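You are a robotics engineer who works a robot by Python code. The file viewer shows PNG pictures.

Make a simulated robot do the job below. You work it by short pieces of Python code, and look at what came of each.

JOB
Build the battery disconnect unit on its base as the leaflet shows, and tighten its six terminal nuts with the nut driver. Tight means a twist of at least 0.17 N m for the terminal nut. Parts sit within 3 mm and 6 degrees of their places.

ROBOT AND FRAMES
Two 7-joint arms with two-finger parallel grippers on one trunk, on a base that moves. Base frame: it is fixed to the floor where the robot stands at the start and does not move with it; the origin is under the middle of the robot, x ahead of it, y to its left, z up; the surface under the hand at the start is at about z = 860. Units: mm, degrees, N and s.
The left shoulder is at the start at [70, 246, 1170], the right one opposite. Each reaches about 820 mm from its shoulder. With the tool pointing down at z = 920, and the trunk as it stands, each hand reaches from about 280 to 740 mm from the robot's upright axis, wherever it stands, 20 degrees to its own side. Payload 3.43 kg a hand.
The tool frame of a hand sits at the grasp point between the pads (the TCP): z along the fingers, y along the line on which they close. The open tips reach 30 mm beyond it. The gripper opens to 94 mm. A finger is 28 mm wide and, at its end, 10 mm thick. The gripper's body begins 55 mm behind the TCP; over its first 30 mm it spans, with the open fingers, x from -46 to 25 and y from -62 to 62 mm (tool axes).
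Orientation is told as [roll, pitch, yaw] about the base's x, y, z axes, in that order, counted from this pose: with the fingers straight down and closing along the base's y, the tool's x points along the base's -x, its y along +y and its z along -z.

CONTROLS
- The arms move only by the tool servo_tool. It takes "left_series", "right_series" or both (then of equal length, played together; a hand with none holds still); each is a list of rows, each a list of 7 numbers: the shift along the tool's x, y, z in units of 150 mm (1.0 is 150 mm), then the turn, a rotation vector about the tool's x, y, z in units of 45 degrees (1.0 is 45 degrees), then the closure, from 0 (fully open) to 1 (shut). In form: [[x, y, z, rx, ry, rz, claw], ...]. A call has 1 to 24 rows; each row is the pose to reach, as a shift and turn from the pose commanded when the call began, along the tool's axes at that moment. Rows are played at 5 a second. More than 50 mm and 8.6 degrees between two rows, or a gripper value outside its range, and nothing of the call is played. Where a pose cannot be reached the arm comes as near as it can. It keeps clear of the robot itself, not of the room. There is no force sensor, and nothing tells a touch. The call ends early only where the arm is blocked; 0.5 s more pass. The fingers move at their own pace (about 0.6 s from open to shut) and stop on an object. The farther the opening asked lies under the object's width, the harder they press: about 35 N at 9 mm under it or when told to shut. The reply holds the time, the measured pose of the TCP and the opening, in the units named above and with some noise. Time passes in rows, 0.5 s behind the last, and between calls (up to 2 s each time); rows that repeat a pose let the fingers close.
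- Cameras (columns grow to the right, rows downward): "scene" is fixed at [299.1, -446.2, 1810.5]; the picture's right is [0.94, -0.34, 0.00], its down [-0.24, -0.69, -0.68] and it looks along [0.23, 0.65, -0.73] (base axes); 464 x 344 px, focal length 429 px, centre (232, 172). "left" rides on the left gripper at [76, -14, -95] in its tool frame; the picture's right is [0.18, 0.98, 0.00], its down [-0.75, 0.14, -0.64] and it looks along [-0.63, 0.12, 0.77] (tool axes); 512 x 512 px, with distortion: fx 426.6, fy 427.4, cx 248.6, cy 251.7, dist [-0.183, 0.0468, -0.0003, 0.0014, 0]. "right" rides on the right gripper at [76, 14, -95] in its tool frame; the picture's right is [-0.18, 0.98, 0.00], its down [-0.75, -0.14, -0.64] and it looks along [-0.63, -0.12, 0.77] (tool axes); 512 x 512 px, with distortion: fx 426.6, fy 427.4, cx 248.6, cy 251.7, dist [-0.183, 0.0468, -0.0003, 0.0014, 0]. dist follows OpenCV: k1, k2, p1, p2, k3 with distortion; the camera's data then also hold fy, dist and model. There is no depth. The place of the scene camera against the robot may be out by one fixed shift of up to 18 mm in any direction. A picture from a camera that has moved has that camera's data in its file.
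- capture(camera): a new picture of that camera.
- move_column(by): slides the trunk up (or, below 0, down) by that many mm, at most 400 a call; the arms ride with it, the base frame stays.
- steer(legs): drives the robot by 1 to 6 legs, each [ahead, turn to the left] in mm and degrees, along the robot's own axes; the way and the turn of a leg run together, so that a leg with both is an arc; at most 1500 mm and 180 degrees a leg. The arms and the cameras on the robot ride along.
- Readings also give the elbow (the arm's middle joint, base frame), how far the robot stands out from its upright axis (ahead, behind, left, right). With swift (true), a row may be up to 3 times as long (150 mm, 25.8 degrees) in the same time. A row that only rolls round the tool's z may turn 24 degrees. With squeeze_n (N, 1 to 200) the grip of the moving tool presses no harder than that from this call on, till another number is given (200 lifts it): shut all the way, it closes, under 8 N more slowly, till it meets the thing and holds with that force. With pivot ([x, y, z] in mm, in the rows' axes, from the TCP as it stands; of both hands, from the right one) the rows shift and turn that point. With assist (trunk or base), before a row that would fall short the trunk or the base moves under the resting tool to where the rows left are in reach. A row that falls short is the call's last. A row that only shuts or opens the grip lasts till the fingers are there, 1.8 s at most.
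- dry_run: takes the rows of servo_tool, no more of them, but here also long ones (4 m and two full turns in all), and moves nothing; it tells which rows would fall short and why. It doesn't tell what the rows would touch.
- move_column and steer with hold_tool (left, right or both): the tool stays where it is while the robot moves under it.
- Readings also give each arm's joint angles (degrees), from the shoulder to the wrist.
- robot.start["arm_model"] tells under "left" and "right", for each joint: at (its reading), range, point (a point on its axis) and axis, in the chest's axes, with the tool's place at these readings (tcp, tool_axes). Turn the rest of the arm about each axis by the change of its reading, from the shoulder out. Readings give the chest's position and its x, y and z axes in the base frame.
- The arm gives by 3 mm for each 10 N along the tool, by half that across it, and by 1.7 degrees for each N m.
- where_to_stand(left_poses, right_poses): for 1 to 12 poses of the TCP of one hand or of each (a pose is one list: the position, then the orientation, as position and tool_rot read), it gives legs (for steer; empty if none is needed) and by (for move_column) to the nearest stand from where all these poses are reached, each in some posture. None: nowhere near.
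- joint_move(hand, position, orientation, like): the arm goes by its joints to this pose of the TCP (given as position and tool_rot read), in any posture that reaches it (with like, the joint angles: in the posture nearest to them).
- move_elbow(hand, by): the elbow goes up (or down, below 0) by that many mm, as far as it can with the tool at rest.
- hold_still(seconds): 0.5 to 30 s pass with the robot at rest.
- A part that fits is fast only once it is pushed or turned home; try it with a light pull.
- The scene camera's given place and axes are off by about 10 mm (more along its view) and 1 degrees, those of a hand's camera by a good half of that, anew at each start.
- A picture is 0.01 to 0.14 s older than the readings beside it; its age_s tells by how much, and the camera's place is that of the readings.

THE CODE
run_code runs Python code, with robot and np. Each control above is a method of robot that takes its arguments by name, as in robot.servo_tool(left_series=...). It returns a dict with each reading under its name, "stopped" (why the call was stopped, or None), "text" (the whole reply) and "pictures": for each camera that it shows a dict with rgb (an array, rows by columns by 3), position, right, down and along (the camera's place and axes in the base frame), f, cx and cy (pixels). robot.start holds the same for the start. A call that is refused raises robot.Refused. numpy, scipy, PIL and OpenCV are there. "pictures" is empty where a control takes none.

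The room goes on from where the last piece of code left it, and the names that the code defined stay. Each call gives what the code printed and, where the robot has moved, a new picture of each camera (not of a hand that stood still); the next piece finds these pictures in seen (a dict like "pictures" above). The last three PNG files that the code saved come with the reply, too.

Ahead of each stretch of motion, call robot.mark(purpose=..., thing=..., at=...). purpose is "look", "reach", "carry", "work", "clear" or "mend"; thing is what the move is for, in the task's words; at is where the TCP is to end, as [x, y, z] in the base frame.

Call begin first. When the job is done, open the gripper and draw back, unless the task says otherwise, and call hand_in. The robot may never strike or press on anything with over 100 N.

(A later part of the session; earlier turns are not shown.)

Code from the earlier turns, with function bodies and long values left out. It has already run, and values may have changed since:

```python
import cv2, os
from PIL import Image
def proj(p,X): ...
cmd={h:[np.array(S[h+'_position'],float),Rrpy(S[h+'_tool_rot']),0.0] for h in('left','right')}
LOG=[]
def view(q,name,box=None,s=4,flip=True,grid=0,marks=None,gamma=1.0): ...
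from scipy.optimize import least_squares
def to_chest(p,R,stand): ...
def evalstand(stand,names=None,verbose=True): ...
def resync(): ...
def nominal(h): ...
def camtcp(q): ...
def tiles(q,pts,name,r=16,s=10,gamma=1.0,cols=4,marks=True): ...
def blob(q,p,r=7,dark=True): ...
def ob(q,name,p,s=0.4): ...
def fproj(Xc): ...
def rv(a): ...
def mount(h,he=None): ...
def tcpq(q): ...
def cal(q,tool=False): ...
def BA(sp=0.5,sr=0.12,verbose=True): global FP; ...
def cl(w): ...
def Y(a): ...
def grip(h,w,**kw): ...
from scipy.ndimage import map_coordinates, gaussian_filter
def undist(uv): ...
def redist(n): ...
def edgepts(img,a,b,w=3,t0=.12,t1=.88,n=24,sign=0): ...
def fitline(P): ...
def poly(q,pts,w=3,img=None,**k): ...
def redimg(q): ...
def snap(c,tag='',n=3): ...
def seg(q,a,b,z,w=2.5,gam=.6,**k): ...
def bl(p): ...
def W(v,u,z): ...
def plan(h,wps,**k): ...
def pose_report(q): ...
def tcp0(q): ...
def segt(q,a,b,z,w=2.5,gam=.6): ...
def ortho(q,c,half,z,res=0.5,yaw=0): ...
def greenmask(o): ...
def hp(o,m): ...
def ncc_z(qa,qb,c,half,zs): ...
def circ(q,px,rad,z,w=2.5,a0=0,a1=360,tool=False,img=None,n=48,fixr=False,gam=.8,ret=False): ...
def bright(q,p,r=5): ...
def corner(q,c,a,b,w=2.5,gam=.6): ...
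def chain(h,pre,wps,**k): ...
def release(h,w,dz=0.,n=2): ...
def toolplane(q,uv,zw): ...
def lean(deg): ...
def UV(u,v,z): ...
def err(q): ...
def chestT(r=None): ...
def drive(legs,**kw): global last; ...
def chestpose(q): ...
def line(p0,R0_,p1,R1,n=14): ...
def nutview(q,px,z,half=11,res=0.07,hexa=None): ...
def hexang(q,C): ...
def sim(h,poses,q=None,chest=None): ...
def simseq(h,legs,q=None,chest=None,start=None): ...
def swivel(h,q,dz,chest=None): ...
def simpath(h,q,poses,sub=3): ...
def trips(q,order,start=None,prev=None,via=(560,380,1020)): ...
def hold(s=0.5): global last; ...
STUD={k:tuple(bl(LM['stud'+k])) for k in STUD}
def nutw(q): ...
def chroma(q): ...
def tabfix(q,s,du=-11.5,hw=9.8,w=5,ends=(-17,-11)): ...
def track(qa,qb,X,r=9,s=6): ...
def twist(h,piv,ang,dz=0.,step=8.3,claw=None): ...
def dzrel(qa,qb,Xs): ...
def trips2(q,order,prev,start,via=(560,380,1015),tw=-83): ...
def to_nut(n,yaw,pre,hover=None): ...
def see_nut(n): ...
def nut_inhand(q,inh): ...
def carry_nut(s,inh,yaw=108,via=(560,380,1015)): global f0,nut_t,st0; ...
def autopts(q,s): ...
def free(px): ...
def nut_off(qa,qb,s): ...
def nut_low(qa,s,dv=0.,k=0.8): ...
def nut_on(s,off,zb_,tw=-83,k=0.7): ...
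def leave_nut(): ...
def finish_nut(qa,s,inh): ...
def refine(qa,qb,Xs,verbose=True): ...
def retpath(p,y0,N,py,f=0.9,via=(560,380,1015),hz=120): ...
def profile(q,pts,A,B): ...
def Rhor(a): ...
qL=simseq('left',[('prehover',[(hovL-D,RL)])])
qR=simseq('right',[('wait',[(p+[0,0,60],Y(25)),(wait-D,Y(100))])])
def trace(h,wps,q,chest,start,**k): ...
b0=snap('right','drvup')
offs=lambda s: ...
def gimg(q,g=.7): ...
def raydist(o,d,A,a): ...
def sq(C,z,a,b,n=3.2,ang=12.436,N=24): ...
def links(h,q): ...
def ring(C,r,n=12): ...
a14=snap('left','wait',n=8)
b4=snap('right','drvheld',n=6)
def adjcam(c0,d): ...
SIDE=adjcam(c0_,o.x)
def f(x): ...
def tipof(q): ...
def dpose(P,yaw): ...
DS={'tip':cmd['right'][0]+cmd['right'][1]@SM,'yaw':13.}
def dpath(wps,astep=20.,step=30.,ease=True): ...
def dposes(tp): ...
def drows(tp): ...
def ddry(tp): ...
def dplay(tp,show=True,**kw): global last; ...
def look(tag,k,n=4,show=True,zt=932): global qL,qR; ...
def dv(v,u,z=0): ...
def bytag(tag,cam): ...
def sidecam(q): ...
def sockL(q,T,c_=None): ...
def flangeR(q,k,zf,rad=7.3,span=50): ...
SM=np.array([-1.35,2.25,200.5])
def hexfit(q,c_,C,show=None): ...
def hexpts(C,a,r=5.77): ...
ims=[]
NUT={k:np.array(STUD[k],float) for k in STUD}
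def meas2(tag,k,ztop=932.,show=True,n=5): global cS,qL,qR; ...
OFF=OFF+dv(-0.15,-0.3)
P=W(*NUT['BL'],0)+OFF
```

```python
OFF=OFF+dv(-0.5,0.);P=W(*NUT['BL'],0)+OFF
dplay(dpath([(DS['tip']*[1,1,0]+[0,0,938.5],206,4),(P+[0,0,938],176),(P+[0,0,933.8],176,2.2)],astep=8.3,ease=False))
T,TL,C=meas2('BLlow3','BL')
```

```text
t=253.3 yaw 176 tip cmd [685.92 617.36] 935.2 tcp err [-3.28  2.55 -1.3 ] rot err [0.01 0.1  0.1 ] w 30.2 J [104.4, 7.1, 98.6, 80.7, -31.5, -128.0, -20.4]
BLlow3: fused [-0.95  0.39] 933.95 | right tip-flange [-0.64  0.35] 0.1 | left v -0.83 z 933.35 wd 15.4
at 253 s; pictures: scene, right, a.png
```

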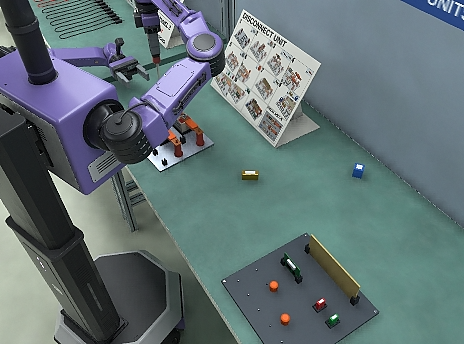

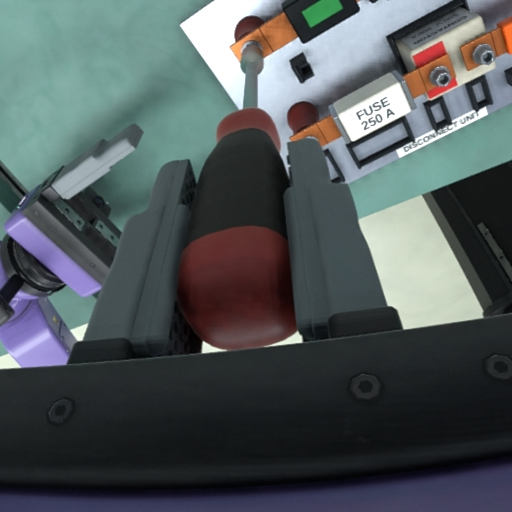

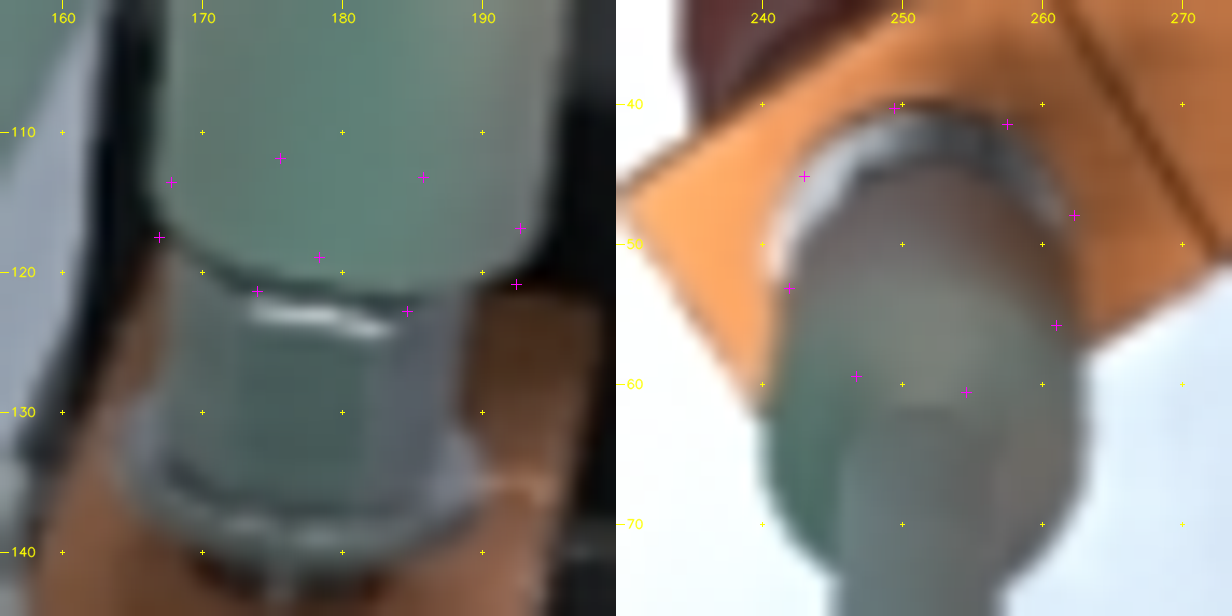

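```python
OFF=OFF+dv(0.6,-0.45);P=W(*NUT['BL'],0)+OFF
dplay([(P+[0,0,933.3],176),(P+[0,0,932.3],176),(P+[0,0,931],176),(P+[0,0,929.3],176)])
T,TL,C=meas2('BLon3','BL')
```

```text
t=254.6 yaw 176 tip cmd [686.52 616.91] 930.7 tcp err [-2.29  0.29  0.9 ] rot err [ 0.31  0.08 -0.  ] w 30.2 J [104.0, 7.5, 98.6, 81.0, -32.1, -127.5, -20.8]
BLon3: fused [ 0.2  -0.66] 931.68 | right tip-flange [0.49 0.07] 0.12 | left v 0.65 z 931.78 wd 15.4
at 255 s; pictures: scene, a.png
```

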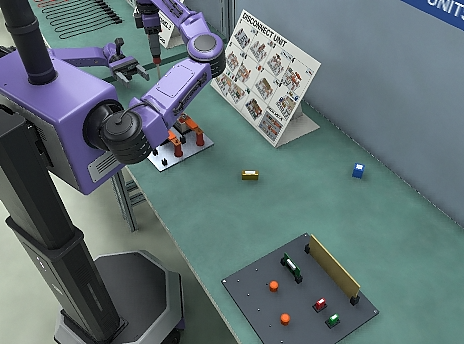

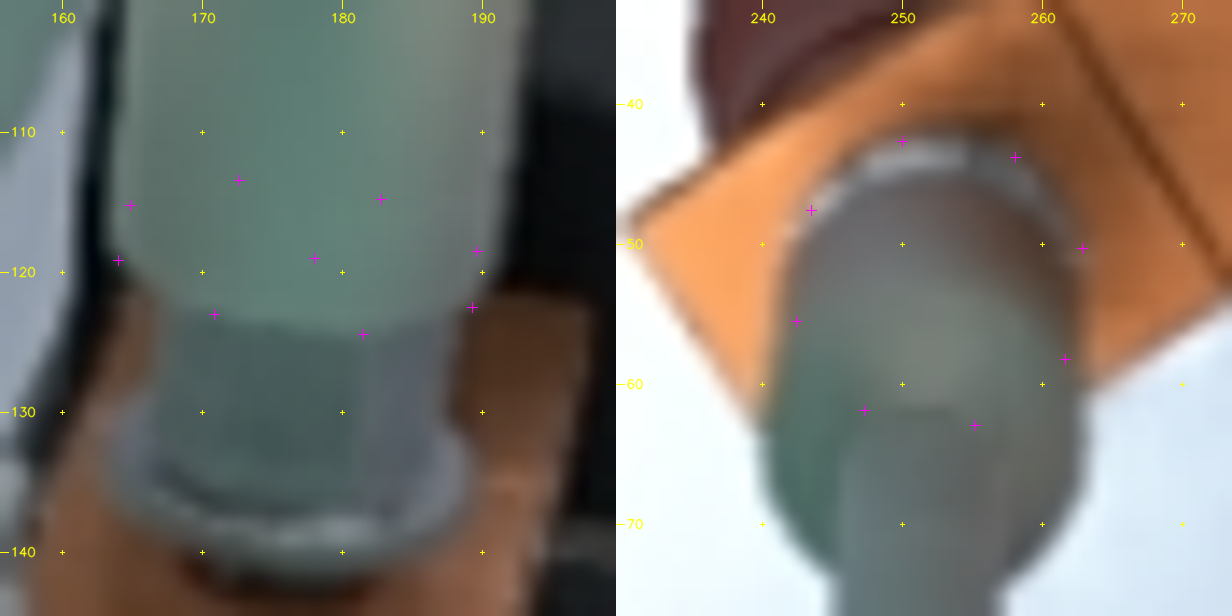

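```python
def shift(qa,qb,box,s=3,U=10):
    x0,y0,x1,y1=box
    def patch(qq,m):
        gx=np.arange((x0-m)*U,(x1+m)*U+1)/U;gy=np.arange((y0-m)*U,(y1+m)*U+1)/U;A,B=np.meshgrid(gx,gy)
        return np.dstack([map_coordinates(qq['rgb'][...,k].astype(float),[B,A],order=3) for k in range(3)]).astype(np.float32)
    m=cv2.matchTemplate(patch(qb,s),patch(qa,0),cv2.TM_CCOEFF_NORMED);_,sc_,_,loc=cv2.minMaxLoc(m);return np.r_[np.array(loc)/U-s,sc_]
for tag in ['BLhover','BLlow','BLon','BLturn1','BLlow2','BLon2','BLlow3','BLon3']:
    q=bytag(tag,'left');n_=shift(a14,q,(162,128,190,141));t_=shift(a14,q,(155,146,195,160));f_=shift(a14,q,(308,150,334,166));t2=shift(a14,q,(300,170,338,186))
    print(tag,'BL nut',n_,'tab',t_,'diff',(n_-t_)[:2],'| FL diff',(f_-t2)[:2])
ims=[view(bytag(t,'left'),None,(155,105,200,160),s=8,flip=False,gamma=.8) for t in ['BLhover','BLlow','BLlow2','BLlow3']]
Image.fromarray(np.hstack(ims)).save('a.png')
print([q['tag'] for q in LOG if q['cam']=='left'][:40])
```

```text
BLhover BL nut [0.4 0.6 0.9] tab [0.4  0.5  0.96] diff [0.  0.1] | FL diff [-0.1  0. ]
BLlow BL nut [0.3  0.7  0.89] tab [0.2  0.6  0.96] diff [0.1 0.1] | FL diff [-0.1 -0.1]
BLon BL nut [-1.1   1.3   0.91] tab [-0.8   1.2   0.97] diff [-0.3  0.1] | FL diff [-0.1 -0.1]
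BLturn1 BL nut [-0.4   1.5   0.91] tab [-0.2   1.2   0.97] diff [-0.2  0.3] | FL diff [ 0.  -0.1]
BLlow2 BL nut [0.2  1.1  0.87] tab [0.4  0.7  0.97] diff [-0.2  0.4] | FL diff [-0.2 -0.1]
BLon2 BL nut [-0.5   1.    0.87] tab [0.   0.8  0.97] diff [-0.5  0.2] | FL diff [-0.1 -0.2]
BLlow3 BL nut [0.3  1.   0.89] tab [0.6  0.8  0.97] diff [-0.3  0.2] | FL diff [-0.2  0. ]
BLon3 BL nut [-0.6   1.    0.83] tab [-0.2   0.9   0.97] diff [-0.4  0.1] | FL diff [-0.1 -0.2]
['start', 'leaf1', 'leaf2', 'park0', 'standA', 'standB', 'standC', 'drvhover', 'drvlow', 'drvgrip', 'drvup', 'drvabove', 'drvround', 'drvboth', 'wait', 'wait', 'BLhover', 'BLhover', 'BLlow', 'BLon', 'BLturn1', 'BLlow2', 'BLon2', 'BLlow3', 'BLon3']
at 255 s; pictures: a.png
```

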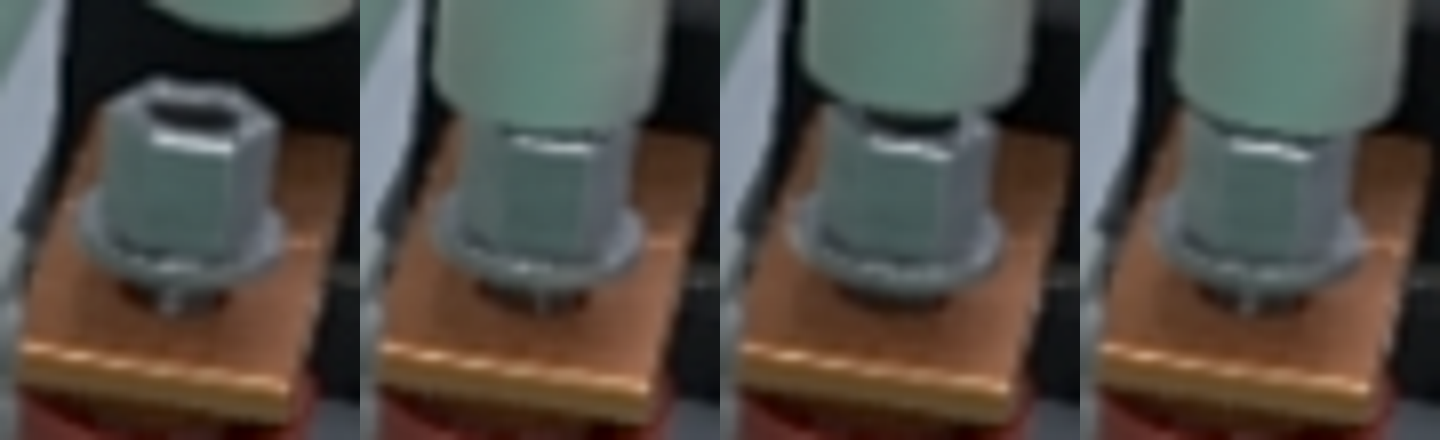

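```python
OFF=OFF+dv(-0.4,0.);P=W(*NUT['BL'],0)+OFF
dplay(dpath([(P+[0,0,929],176-100)],astep=8.4,ease=False))
T,TL,C=meas2('BLturn2','BL')
q=qL;n_=shift(a14,q,(162,130,190,141));t_=shift(a14,q,(155,146,195,160));print(n_,t_,(n_-t_)[:2])
```

```text
t=257.5 yaw 76 tip cmd [686.12 616.91] 930.4 tcp err [-3.76  1.42  1.5 ] rot err [0.46 0.2  0.3 ] w 30.2 J [123.9, 7.5, 75.6, 82.5, -22.9, -103.9, 59.8]
BLturn2: fused [-0.91  0.88] 931.65 | right tip-flange [-0.37  0.01] 0.09 | left v -0.21 z 932.45 wd 15.2
[-0.9   1.8   0.95] [-0.6   1.1   0.98] [-0.3  0.7]
at 257 s; pictures: scene, right, a.png
```

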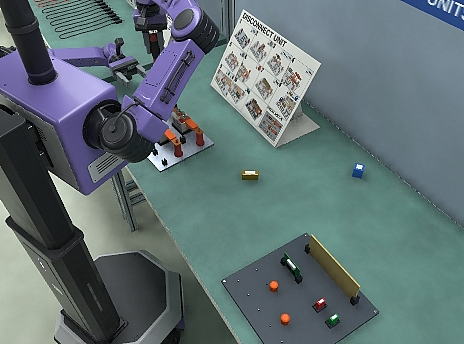

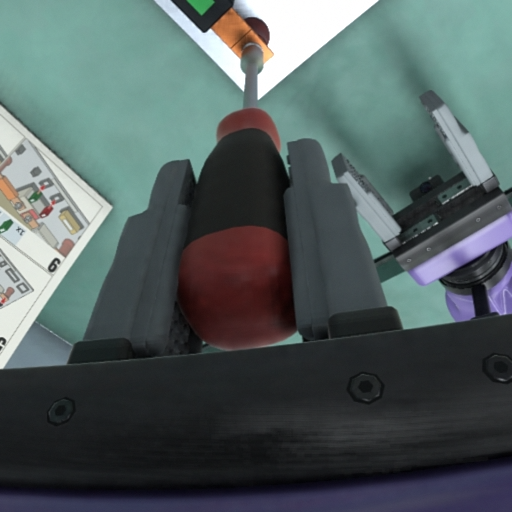

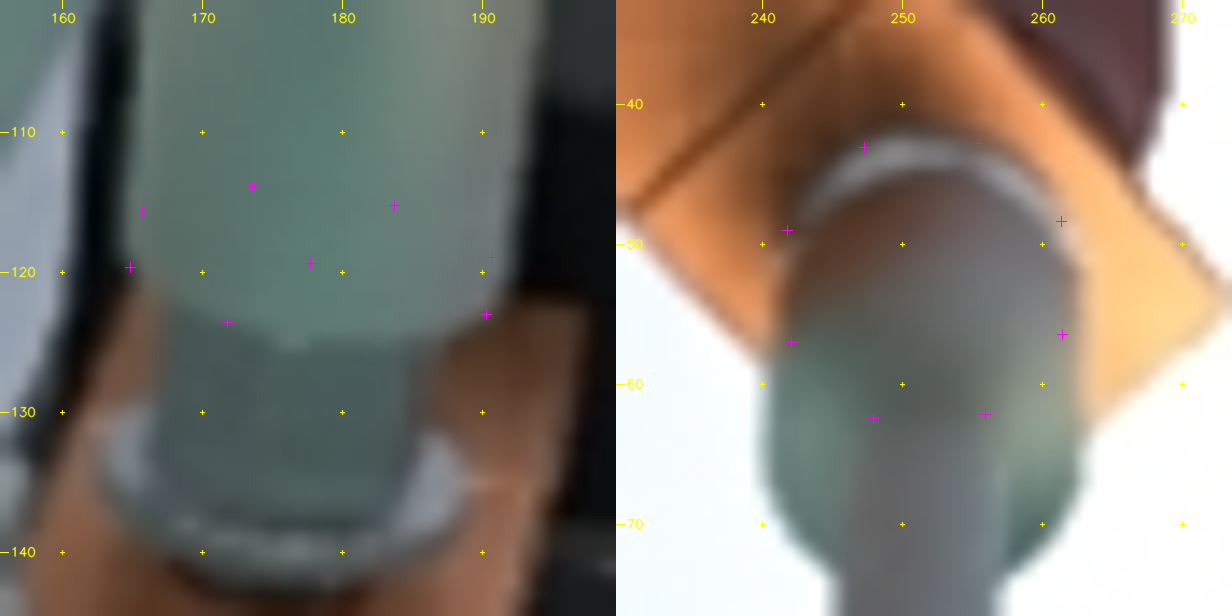

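```python
TURN={k:0. for k in STUD};TURN['BL']=164.
dplay(dpath([(P+[0,0,928.7],-40)],astep=14),swift=True);TURN['BL']+=116
T,TL,C=meas2('BLturn3','BL',ztop=931.2)
q=qL;n_=shift(a14,q,(162,130,190,141));t_=shift(a14,q,(155,146,195,160));print(n_,t_,(n_-t_)[:2])
```

```text
t=260.2 yaw -40 tip cmd [686.12 616.91] 930.1 tcp err [-0.93  0.12  1.9 ] rot err [0.53 0.47 0.1 ] w 30.2 J [146.4, -4.7, 48.9, 82.5, 2.0, -85.2, 151.0]
BLturn3: fused [-0.01 -0.07] 931.86 | right tip-flange [-0.28  0.64] 0.04 | left v -0.25 z 931.46 wd 15.3
[-0.6   1.9   0.93] [-0.2   1.    0.99] [-0.4  0.9]
at 260 s; pictures: scene, right, a.png
```

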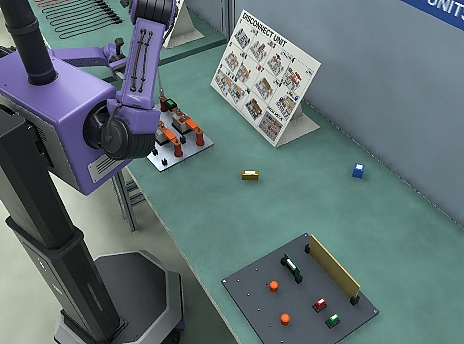

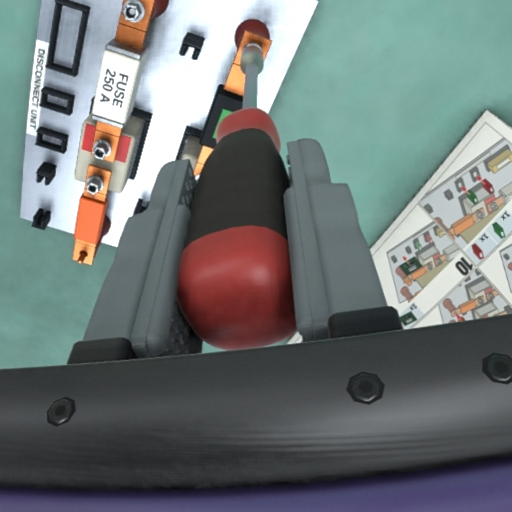

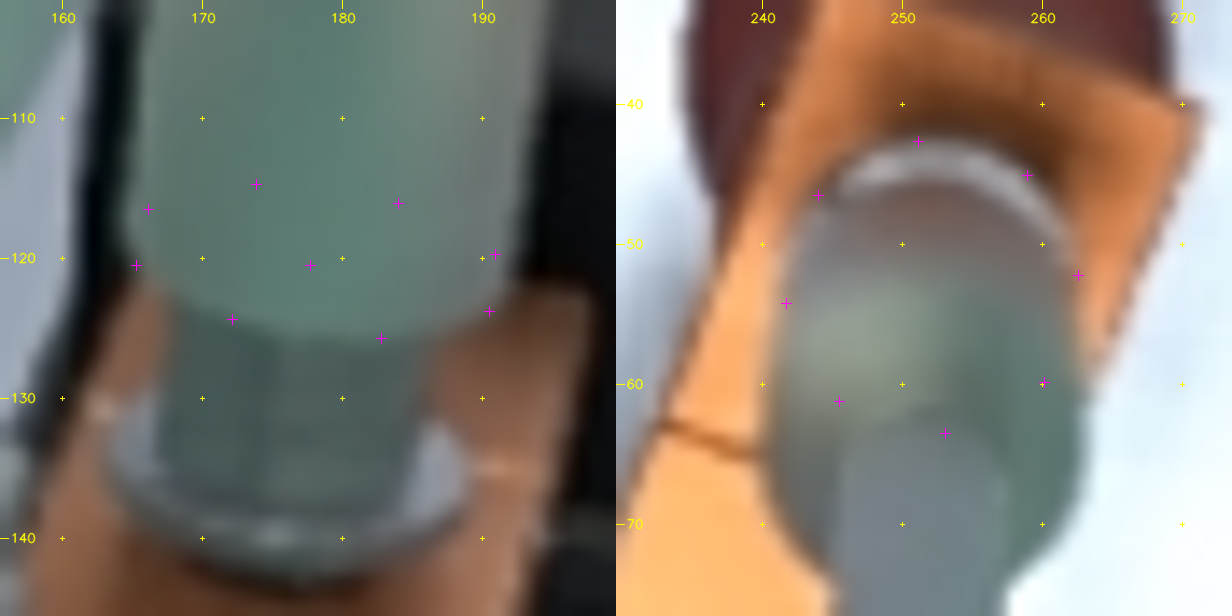

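```python
def ztop(k): return 932.-TURN[k]/360*PITCH
PITCH=1.0
def rewind(k,y1,clear=2.7,astep=21):
    P=W(*NUT[k],0)+OFF;zt=ztop(k);y0=DS['yaw'];s=np.sign(y1-y0)
    tp=[(P+[0,0,zt+2.5],y0),(P+[0,0,zt+7.5],y0)]
    n=int(np.ceil(abs(y1-y0)/astep))+1;w=np.ones(n);w[0]=w[-1]=.5;ys=y0+np.cumsum(w)/w.sum()*(y1-y0)
    tp+=[(P+[0,0,zt+8],y) for y in ys]+[(P+[0,0,zt+clear+2],y1),(P+[0,0,zt+clear],y1)]
    return tp
OFF=dv(2.1,-2.6,1.4)
dplay(rewind('BL',241),swift=True)
T,TL,C=meas2('BLlow4','BL',ztop=ztop('BL'))
```

```text
t=264.6 yaw 241 tip cmd [686.47 617.36] 935.3 tcp err [-1.89  0.75 -0.82] rot err [-0.03  0.36  0.2 ] w 30.2 J [97.6, 5.6, 106.7, 80.9, -31.9, -138.4, -77.1]
BLlow4: fused [-0.95  0.12] 934.98 | right tip-flange [-0.77 -0.18] 0.04 | left v -1.44 z 934.28 wd 15.2
at 265 s; pictures: scene, right, a.png
```

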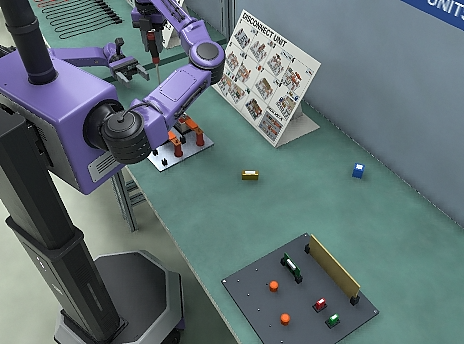

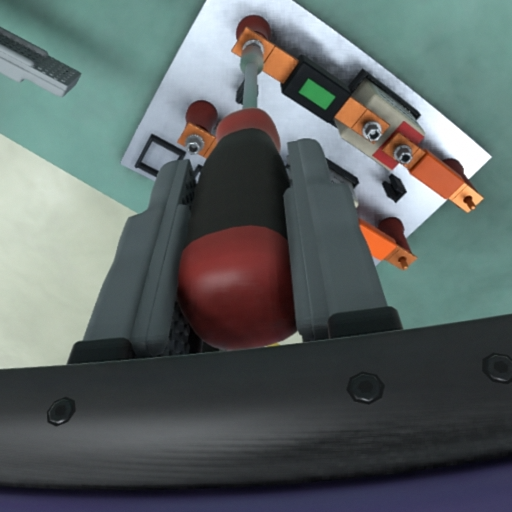

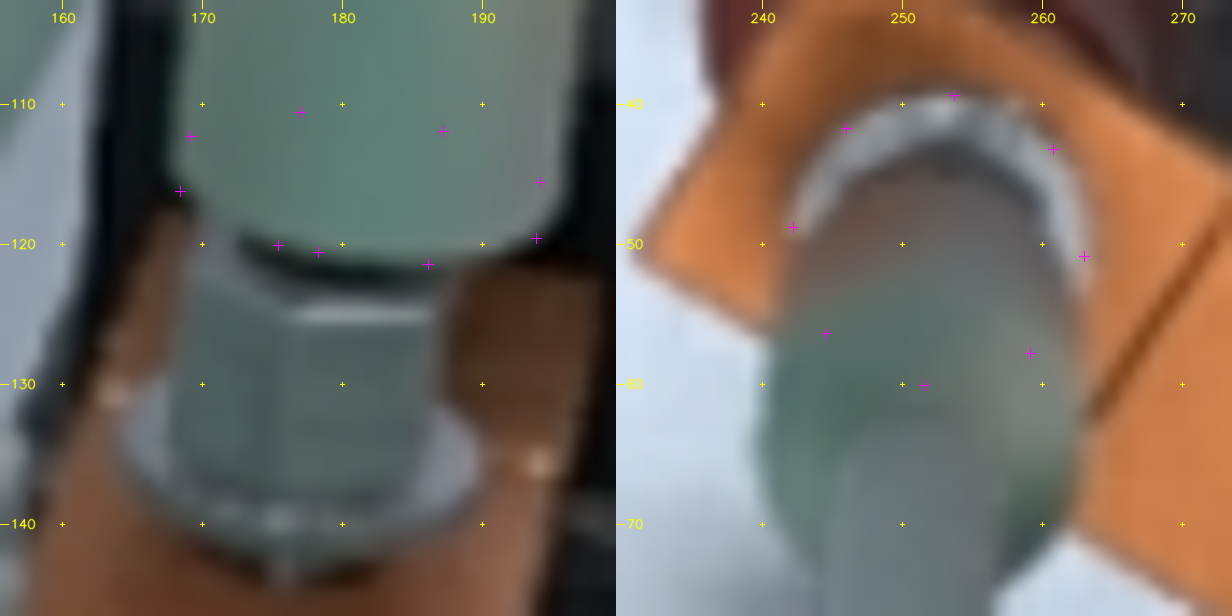

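```python
def setdown(k,depth=2.6):
    P=W(*NUT[k],0)+OFF;zt=ztop(k);y=DS['yaw'];z0=DS['tip'][2]-OFF[2]
    return [(P+[0,0,z],y) for z in(z0-.7,(z0-.7+zt-depth)/2+.4,zt-depth)]
OFF=OFF+dv(0.8,-0.2)
dplay(setdown('BL'))
T,TL,C=meas2('BLon4','BL',ztop=ztop('BL'))
```

```text
t=265.4 yaw 241 tip cmd [687.27 617.16] 930.0 tcp err [-2.61  1.9   1.48] rot err [0.02 0.45 0.3 ] w 30.2 J [97.0, 5.6, 106.6, 80.8, -32.5, -138.2, -77.5]
BLon4: fused [-0.19  0.5 ] 931.01 | right tip-flange [ 0.63 -0.31] 0.06 | left v -0.09 z 931.21 wd 15.3
at 265 s; pictures: scene, right, a.png
```

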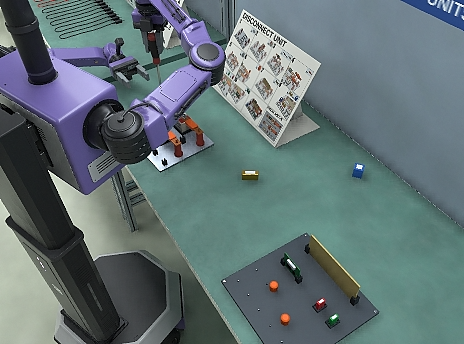

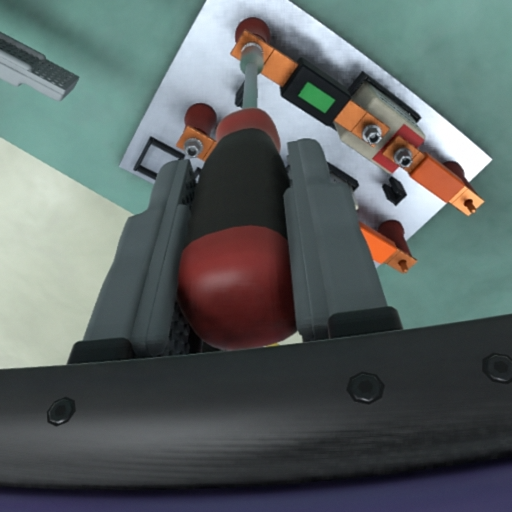

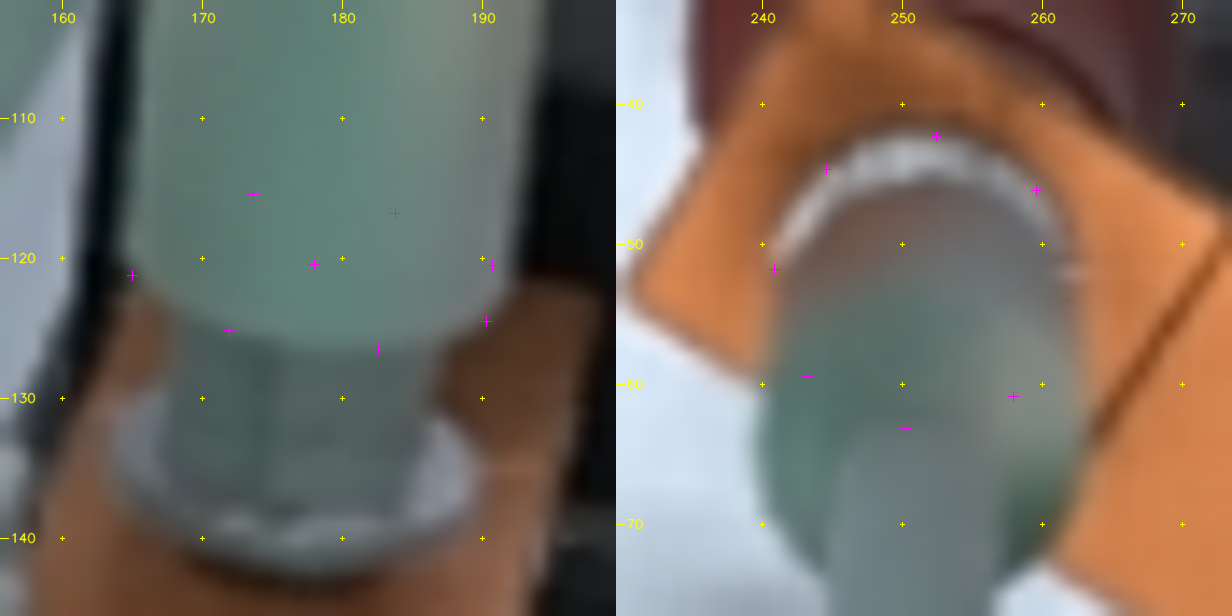

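```python
def stroke(k,y1,astep=17,depth=2.6,ease=True):
    a=DS['yaw']-y1;P=W(*NUT[k],ztop(k)-a/360*PITCH-depth)+OFF
    dplay(dpath([(P,y1)],astep=astep,ease=ease),swift=astep>8.5);TURN[k]+=a
stroke('BL',-29)
T,TL,C=meas2('BLturn4','BL',ztop=ztop('BL'))
q=qL;n_=shift(a14,q,(162,130,190,141),s=5);t_=shift(a14,q,(155,146,195,160));print(TURN,n_,t_,(n_-t_)[:2])
for tag in ['BLhover','BLon3','BLturn3','BLlow4','BLon4','BLturn4']: print(tag,shift(b4,bytag(tag,'right'),(240,66,263,112),s=3),shift(b4,bytag(tag,'right'),(225,108,275,140),s=3))
```

```text
t=270.1 yaw -29 tip cmd [687.27 617.16] 929.3 tcp err [-2.25  1.88 -0.67] rot err [0.33 0.39 0.2 ] w 30.1 J [148.8, -7.2, 45.4, 82.7, 6.4, -83.4, 136.0]
BLturn4: fused [0.04 1.4 ] 928.64 | right tip-flange [-0.15  0.88] 0.06 | left v 0.46 z 929.34 wd 16.6
{'BL': 550.0, 'BM': 0.0, 'BR': 0.0, 'FL': 0.0, 'FM': 0.0, 'FR': 0.0} [0.3  2.6  0.93] [0.5  0.5  0.96] [-0.2  2.1]
BLhover [0.3  0.   0.85] [0.1  0.1  0.92]
BLon3 [ 0.1  -0.4   0.86] [-0.2   0.    0.87]
BLturn3 [0.4 0.3 0.6] [1.1  1.8  0.83]
BLlow4 [1.8  0.6  0.57] [-0.3  -0.2   0.89]
BLon4 [1.6  0.8  0.58] [-0.3  -0.1   0.89]
BLturn4 [-0.3   0.6   0.56] [0.9  1.7  0.83]
at 270 s; pictures: scene, right, a.png
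```

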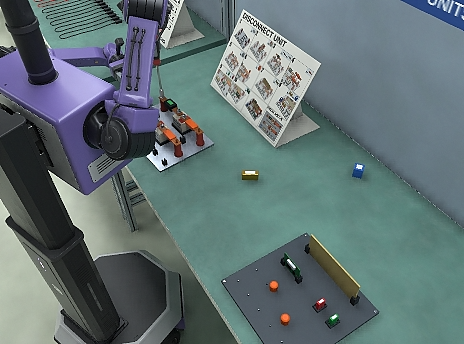

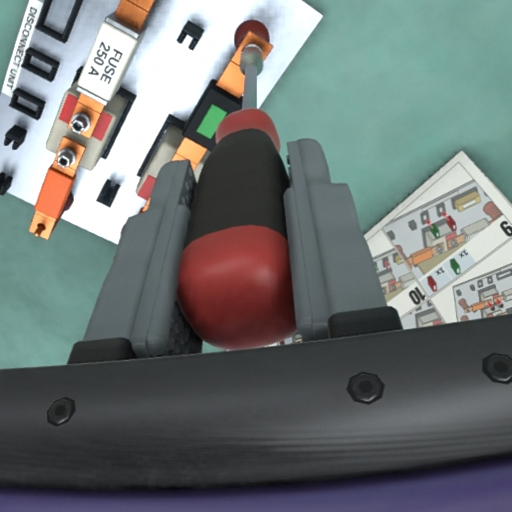

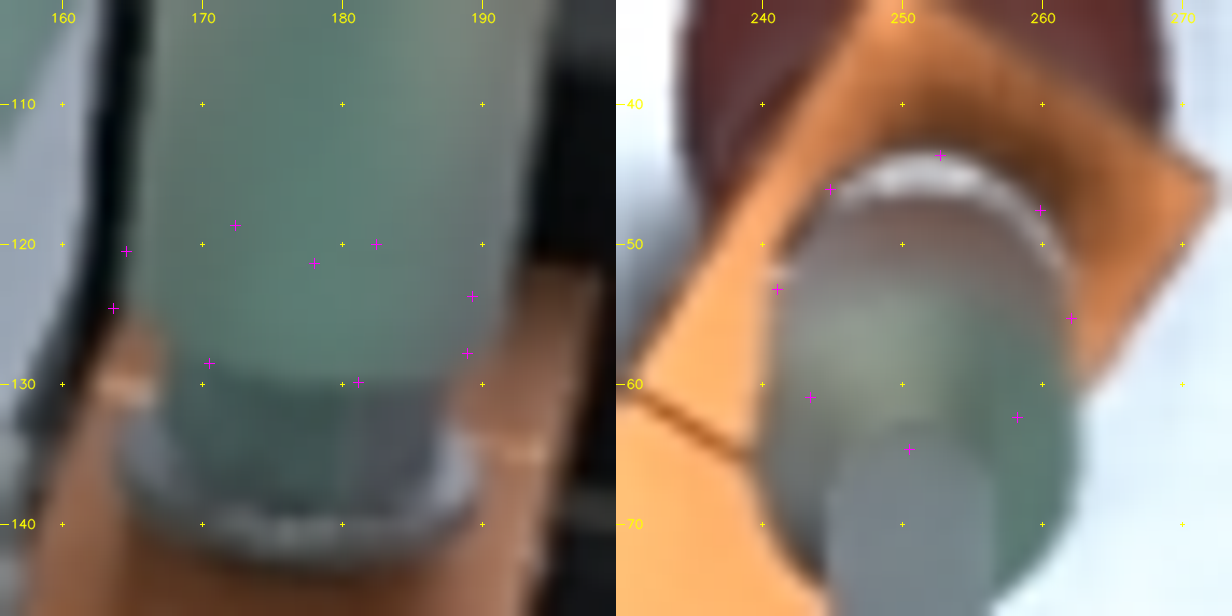

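```python
HEX={k:26. for k in STUD};HEX['FR']=9.;HEX['BL']=22.;PH=14.
def yawfor(k,near):
    y=(HEX[k]+PH);return y+60*np.round((near-y)/60)
y1=yawfor('BL',270);print(y1)
OFF=dv(2.7,-2.8,1.2)
dplay(rewind('BL',y1,clear=2.2),swift=True)
T,TL,C=meas2('BLlow5','BL',ztop=ztop('BL'))
```

```text
276.0
t=274.5 yaw 276 tip cmd [687.07 617.16] 933.9 tcp err [-1.36  1.72 -0.37] rot err [0.06 0.41 0.  ] w 30.1 J [96.1, 5.4, 108.3, 81.2, -31.8, -140.8, -110.1]
BLlow5: fused [ 0.24 -0.1 ] 934.14 | right tip-flange [ 0.24 -0.13] 0.04 | left v -0.93 z 932.14 wd 15.3
at 274 s; pictures: scene, right, a.png
```

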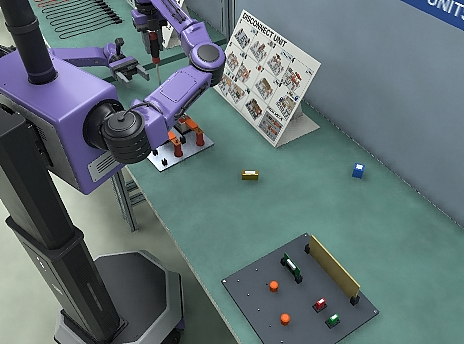

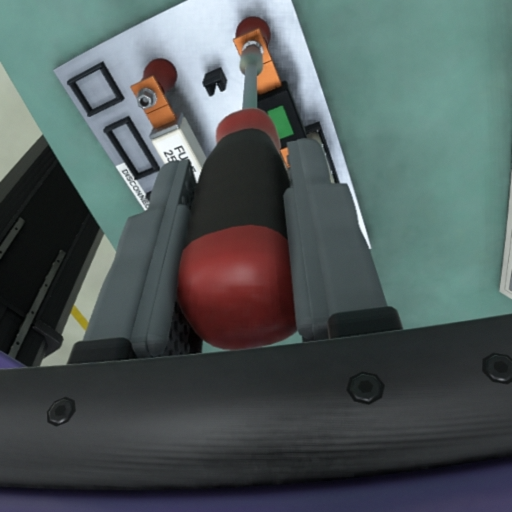

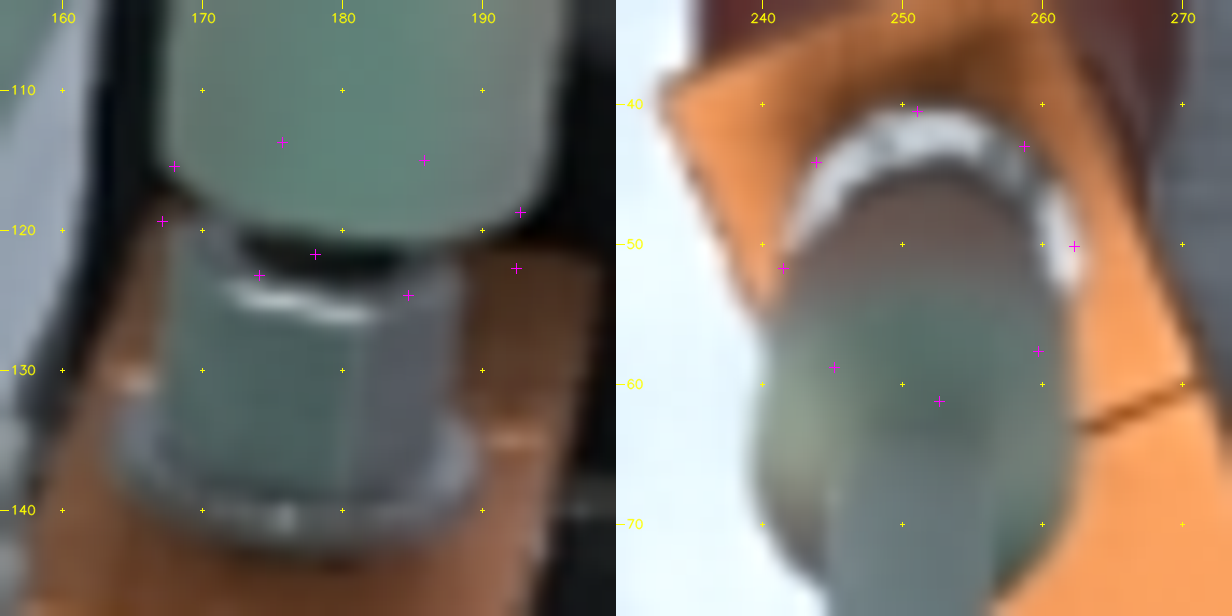

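```python
def sockR(q):
    """socket position in the tool frame from the side silhouettes and the shoulder arcs"""
    c_=cal(q,True);im=gimg(q,.8);m=SM.copy()
    for it in range(2):
        C=m+[0,0,-20.];d=c_['position']-C;a=np.degrees(np.arctan2(d[1],d[0]));out=[]
        for an in np.r_[np.linspace(85,140,10),np.linspace(-140,-85,10)]:
            n=np.array([np.cos(np.radians(a+an)),np.sin(np.radians(a+an)),0]);p0_=proj(c_,C+7.6*n);p1_=proj(c_,C+8.6*n);os_=np.arange(-1.3,1.31,.1);c=p0_+os_[:,None]*(p1_-p0_)
            g=np.linalg.norm([np.gradient(map_coordinates(im[...,k],c.T[::-1],order=3,prefilter=False)) for k in range(3)],axis=0);kk=g.argmax();w=np.clip(g-.6*g[kk],0,None)
            out.append(np.r_[n[:2],1,(w@os_)/w.sum(),g[kk]])
        out=np.array(out);o=least_squares(lambda x:np.r_[(out[:,:3]@x-out[:,3])*np.minimum(out[:,4]/np.median(out[:,4]),1),x[2]*1.5],np.zeros(3),loss='soft_l1',f_scale=.15);m[:2]+=o.x[:2]
    return m,o.x[2]
for tag in ['drvheld','BLhover','BLlow','BLon','BLturn1','BLlow2','BLlow3','BLon3','BLturn2','BLturn3','BLlow4','BLon4','BLturn4','BLlow5']: print(tag,*sockR(bytag(tag,'right')))
OFF=OFF+dv(0.35,-0.1)
dplay(setdown('BL',3.0))
T,TL,C=meas2('BLon5','BL',ztop=ztop('BL'))
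```

```text
drvheld [ -2.04   1.74 200.5 ] -0.17300061960660051
BLhover [ -2.06   1.72 200.5 ] -0.2240643639415409
BLlow [ -1.91   1.75 200.5 ] -0.15005573991639637
BLon [ -1.96   1.73 200.5 ] -0.1765044105378561
BLturn1 [ -1.72   1.87 200.5 ] -0.3723738648781944
BLlow2 [ -1.73   1.84 200.5 ] -0.22851808624175587
BLlow3 [ -1.72   1.84 200.5 ] -0.26269612147521304
BLon3 [ -1.66   1.8  200.5 ] -0.20976304860575706
BLturn2 [ -1.61   1.8  200.5 ] -0.3101509851133883
BLturn3 [ -1.83   1.66 200.5 ] -0.19548344393994735
BLlow4 [ -1.78   1.66 200.5 ] -0.153517001218782
BLon4 [ -1.76   1.67 200.5 ] -0.08312792702356679
BLturn4 [ -2.28   1.29 200.5 ] -0.16330955965414248
BLlow5 [ -2.26   1.29 200.5 ] -0.15999868608017273
t=275.5 yaw 276 tip cmd [687.42 617.06] 928.7 tcp err [-2.42  1.41 -0.27] rot err [0.17 0.32 0.1 ] w 30.1 J [95.2, 5.6, 108.4, 81.8, -33.0, -140.3, -110.3]
BLon5: fused [0.44 0.18] 928.58 | right tip-flange [0.69 0.28] 0.03 | left v 0.56 z 928.88 wd 16.6
at 276 s; pictures: scene, right, a.png
```

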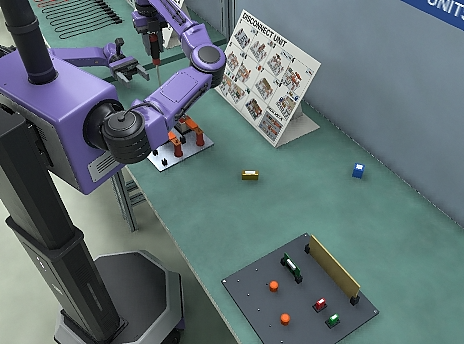

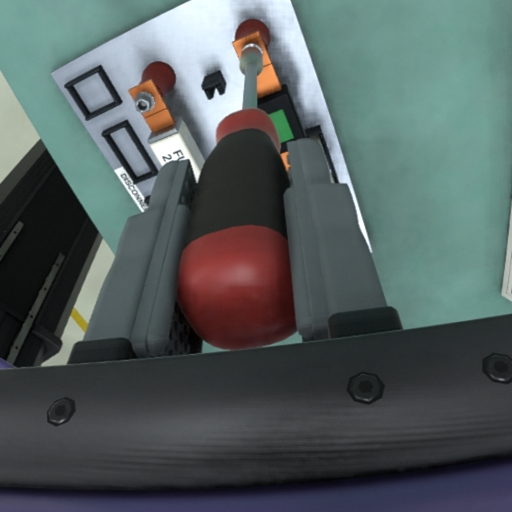

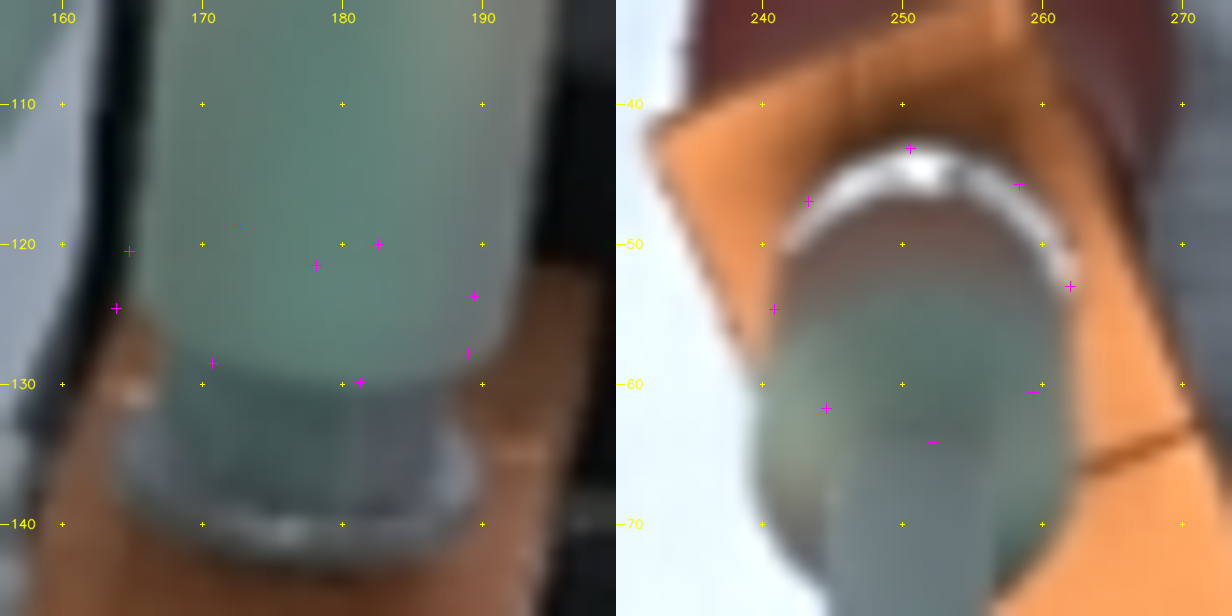

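```python
SM=np.array([-1.7,1.75,200.5]);DS['tip']=cmd['right'][0]+cmd['right'][1]@SM
OFF=DS['tip']-W(*NUT['BL'],0);OFF[2]=1.2;print(bl(OFF))
def stroke(k,y1,astep=17,depth=5.0,ease=True,show=True):
    a=DS['yaw']-y1;P0=W(*NUT[k],ztop(k)-depth)+OFF;P1=P0-[0,0,a/360*PITCH];y0=DS['yaw']
    n=int(np.ceil(a/astep))+(1 if ease and a>2.5*astep else 0);w=np.ones(n)
    if ease and a>2.5*astep: w[0]=w[-1]=.5
    f=np.cumsum(w)/w.sum();tp=[(P0+(P1-P0)*x,y0-a*x) for x in f]
    dplay(tp,swift=astep>8.5,show=show);TURN[k]+=a;HEX[k]=(HEX[k]-a)%60
stroke('BL',-24)
T,TL,C=meas2('BLturn5','BL',ztop=ztop('BL'))
q=qL;n_=shift(a14,q,(162,134,190,141),s=6);t_=shift(a14,q,(155,146,195,160));print(TURN,n_,t_,(n_-t_)[:2],sockR(qR))
```

```text
[ 2.49 -3.14]
t=279.9 yaw -24 tip cmd [686.86 616.82] 925.8 tcp err [-1.17  2.23 -0.64] rot err [0.51 0.65 0.1 ] w 30.1 J [151.6, -10.5, 41.3, 82.9, 12.2, -81.7, 126.4]
BLturn5: fused [-0.32  2.11] 925.01 | right tip-flange [-0.57  0.75] 0.05 | left v 0.46 z 926.21 wd 16.5
{'BL': np.float64(850.0), 'BM': 0.0, 'BR': 0.0, 'FL': 0.0, 'FM': 0.0, 'FR': 0.0} [0.9  3.5  0.86] [0.8  0.1  0.98] [0.1 3.4] (array([ -2.71,   0.89, 200.5 ]), np.float64(-0.11113377423611316))
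at 280 s; pictures: scene, right, a.png
```

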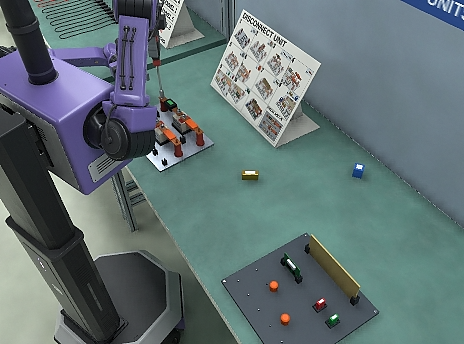

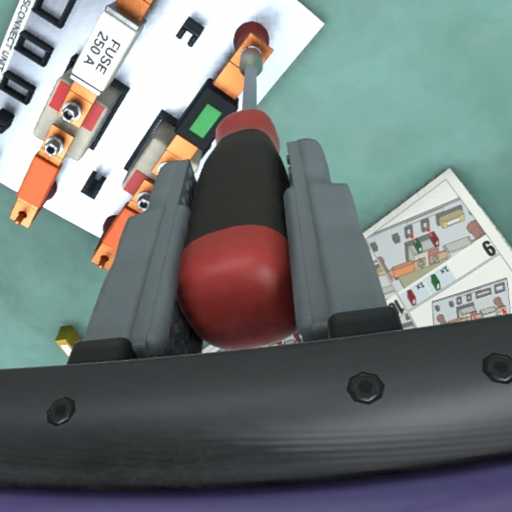

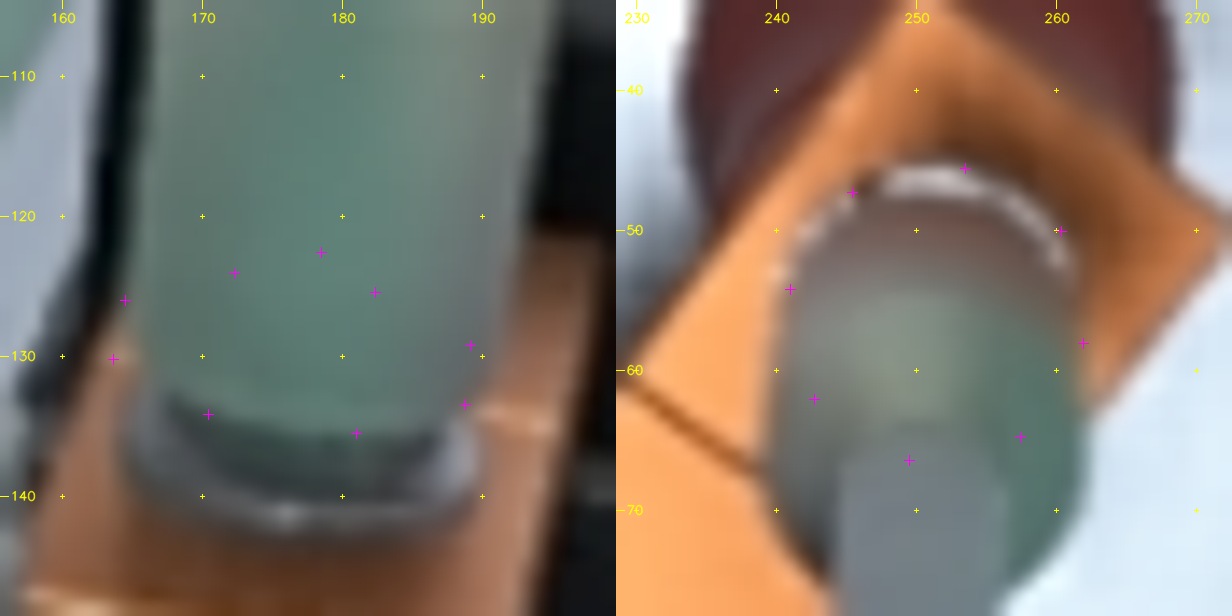

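```python
def updSM(q):
    global SM,OFF
    m,_=sockR(q);SM=np.array([m[0]+.2,m[1]+.15,SM[2]]);DS['tip']=cmd['right'][0]+cmd['right'][1]@SM
updSM(qR);print(SM)
OFF=dv(2.5,-2.9,1.0)
def rewind(k,y1,clear=2.2,astep=22):
    P=W(*NUT[k],0)+OFF;zt=ztop(k);y0=DS['yaw'];T0=DS['tip']*[1,1,0]
    tp=[(T0+[0,0,zt+OFF[2]+1.5],y0+1.5),(T0+[0,0,zt+OFF[2]+7],y0+2)];y0+=2
    n=int(np.ceil(abs(y1-y0)/astep))+1;w=np.ones(n);w[0]=w[-1]=.5;ys=y0+np.cumsum(w)/w.sum()*(y1-y0)
    tp+=[(P+[0,0,zt+8],y) for y in ys]+[(P+[0,0,zt+clear+2],y1),(P+[0,0,zt+clear],y1)]
    return tp
dplay(rewind('BL',279),swift=True)
T,TL,C=meas2('BLlow6','BL',ztop=ztop('BL'));print(sockR(qR))
q=qL;n_=shift(a14,q,(162,124,190,141),s=6);t_=shift(a14,q,(155,146,195,160));print(TURN,n_,t_,(n_-t_)[:2])
```

```text
[ -2.51   1.04 200.5 ]
t=284.3 yaw 279 tip cmd [686.87 617.06] 932.8 tcp err [-1.65  1.27 -0.04] rot err [0.25 0.34 0.3 ] w 30.1 J [96.6, 5.5, 107.9, 81.0, -32.0, -140.0, -114.0]
BLlow6: fused [0.28 0.3 ] 932.57 | right tip-flange [-0.27  0.17] 0.05 | left v -0.14 z 931.37 wd 15.4
(array([ -2.5 ,   1.06, 200.5 ]), np.float64(-0.1662240363372501))
{'BL': np.float64(850.0), 'BM': 0.0, 'BR': 0.0, 'FL': 0.0, 'FM': 0.0, 'FR': 0.0} [-0.1  4.1  0.8] [0.4  0.7  0.96] [-0.5  3.4]
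at 284 s; pictures: scene, right, a.png
```

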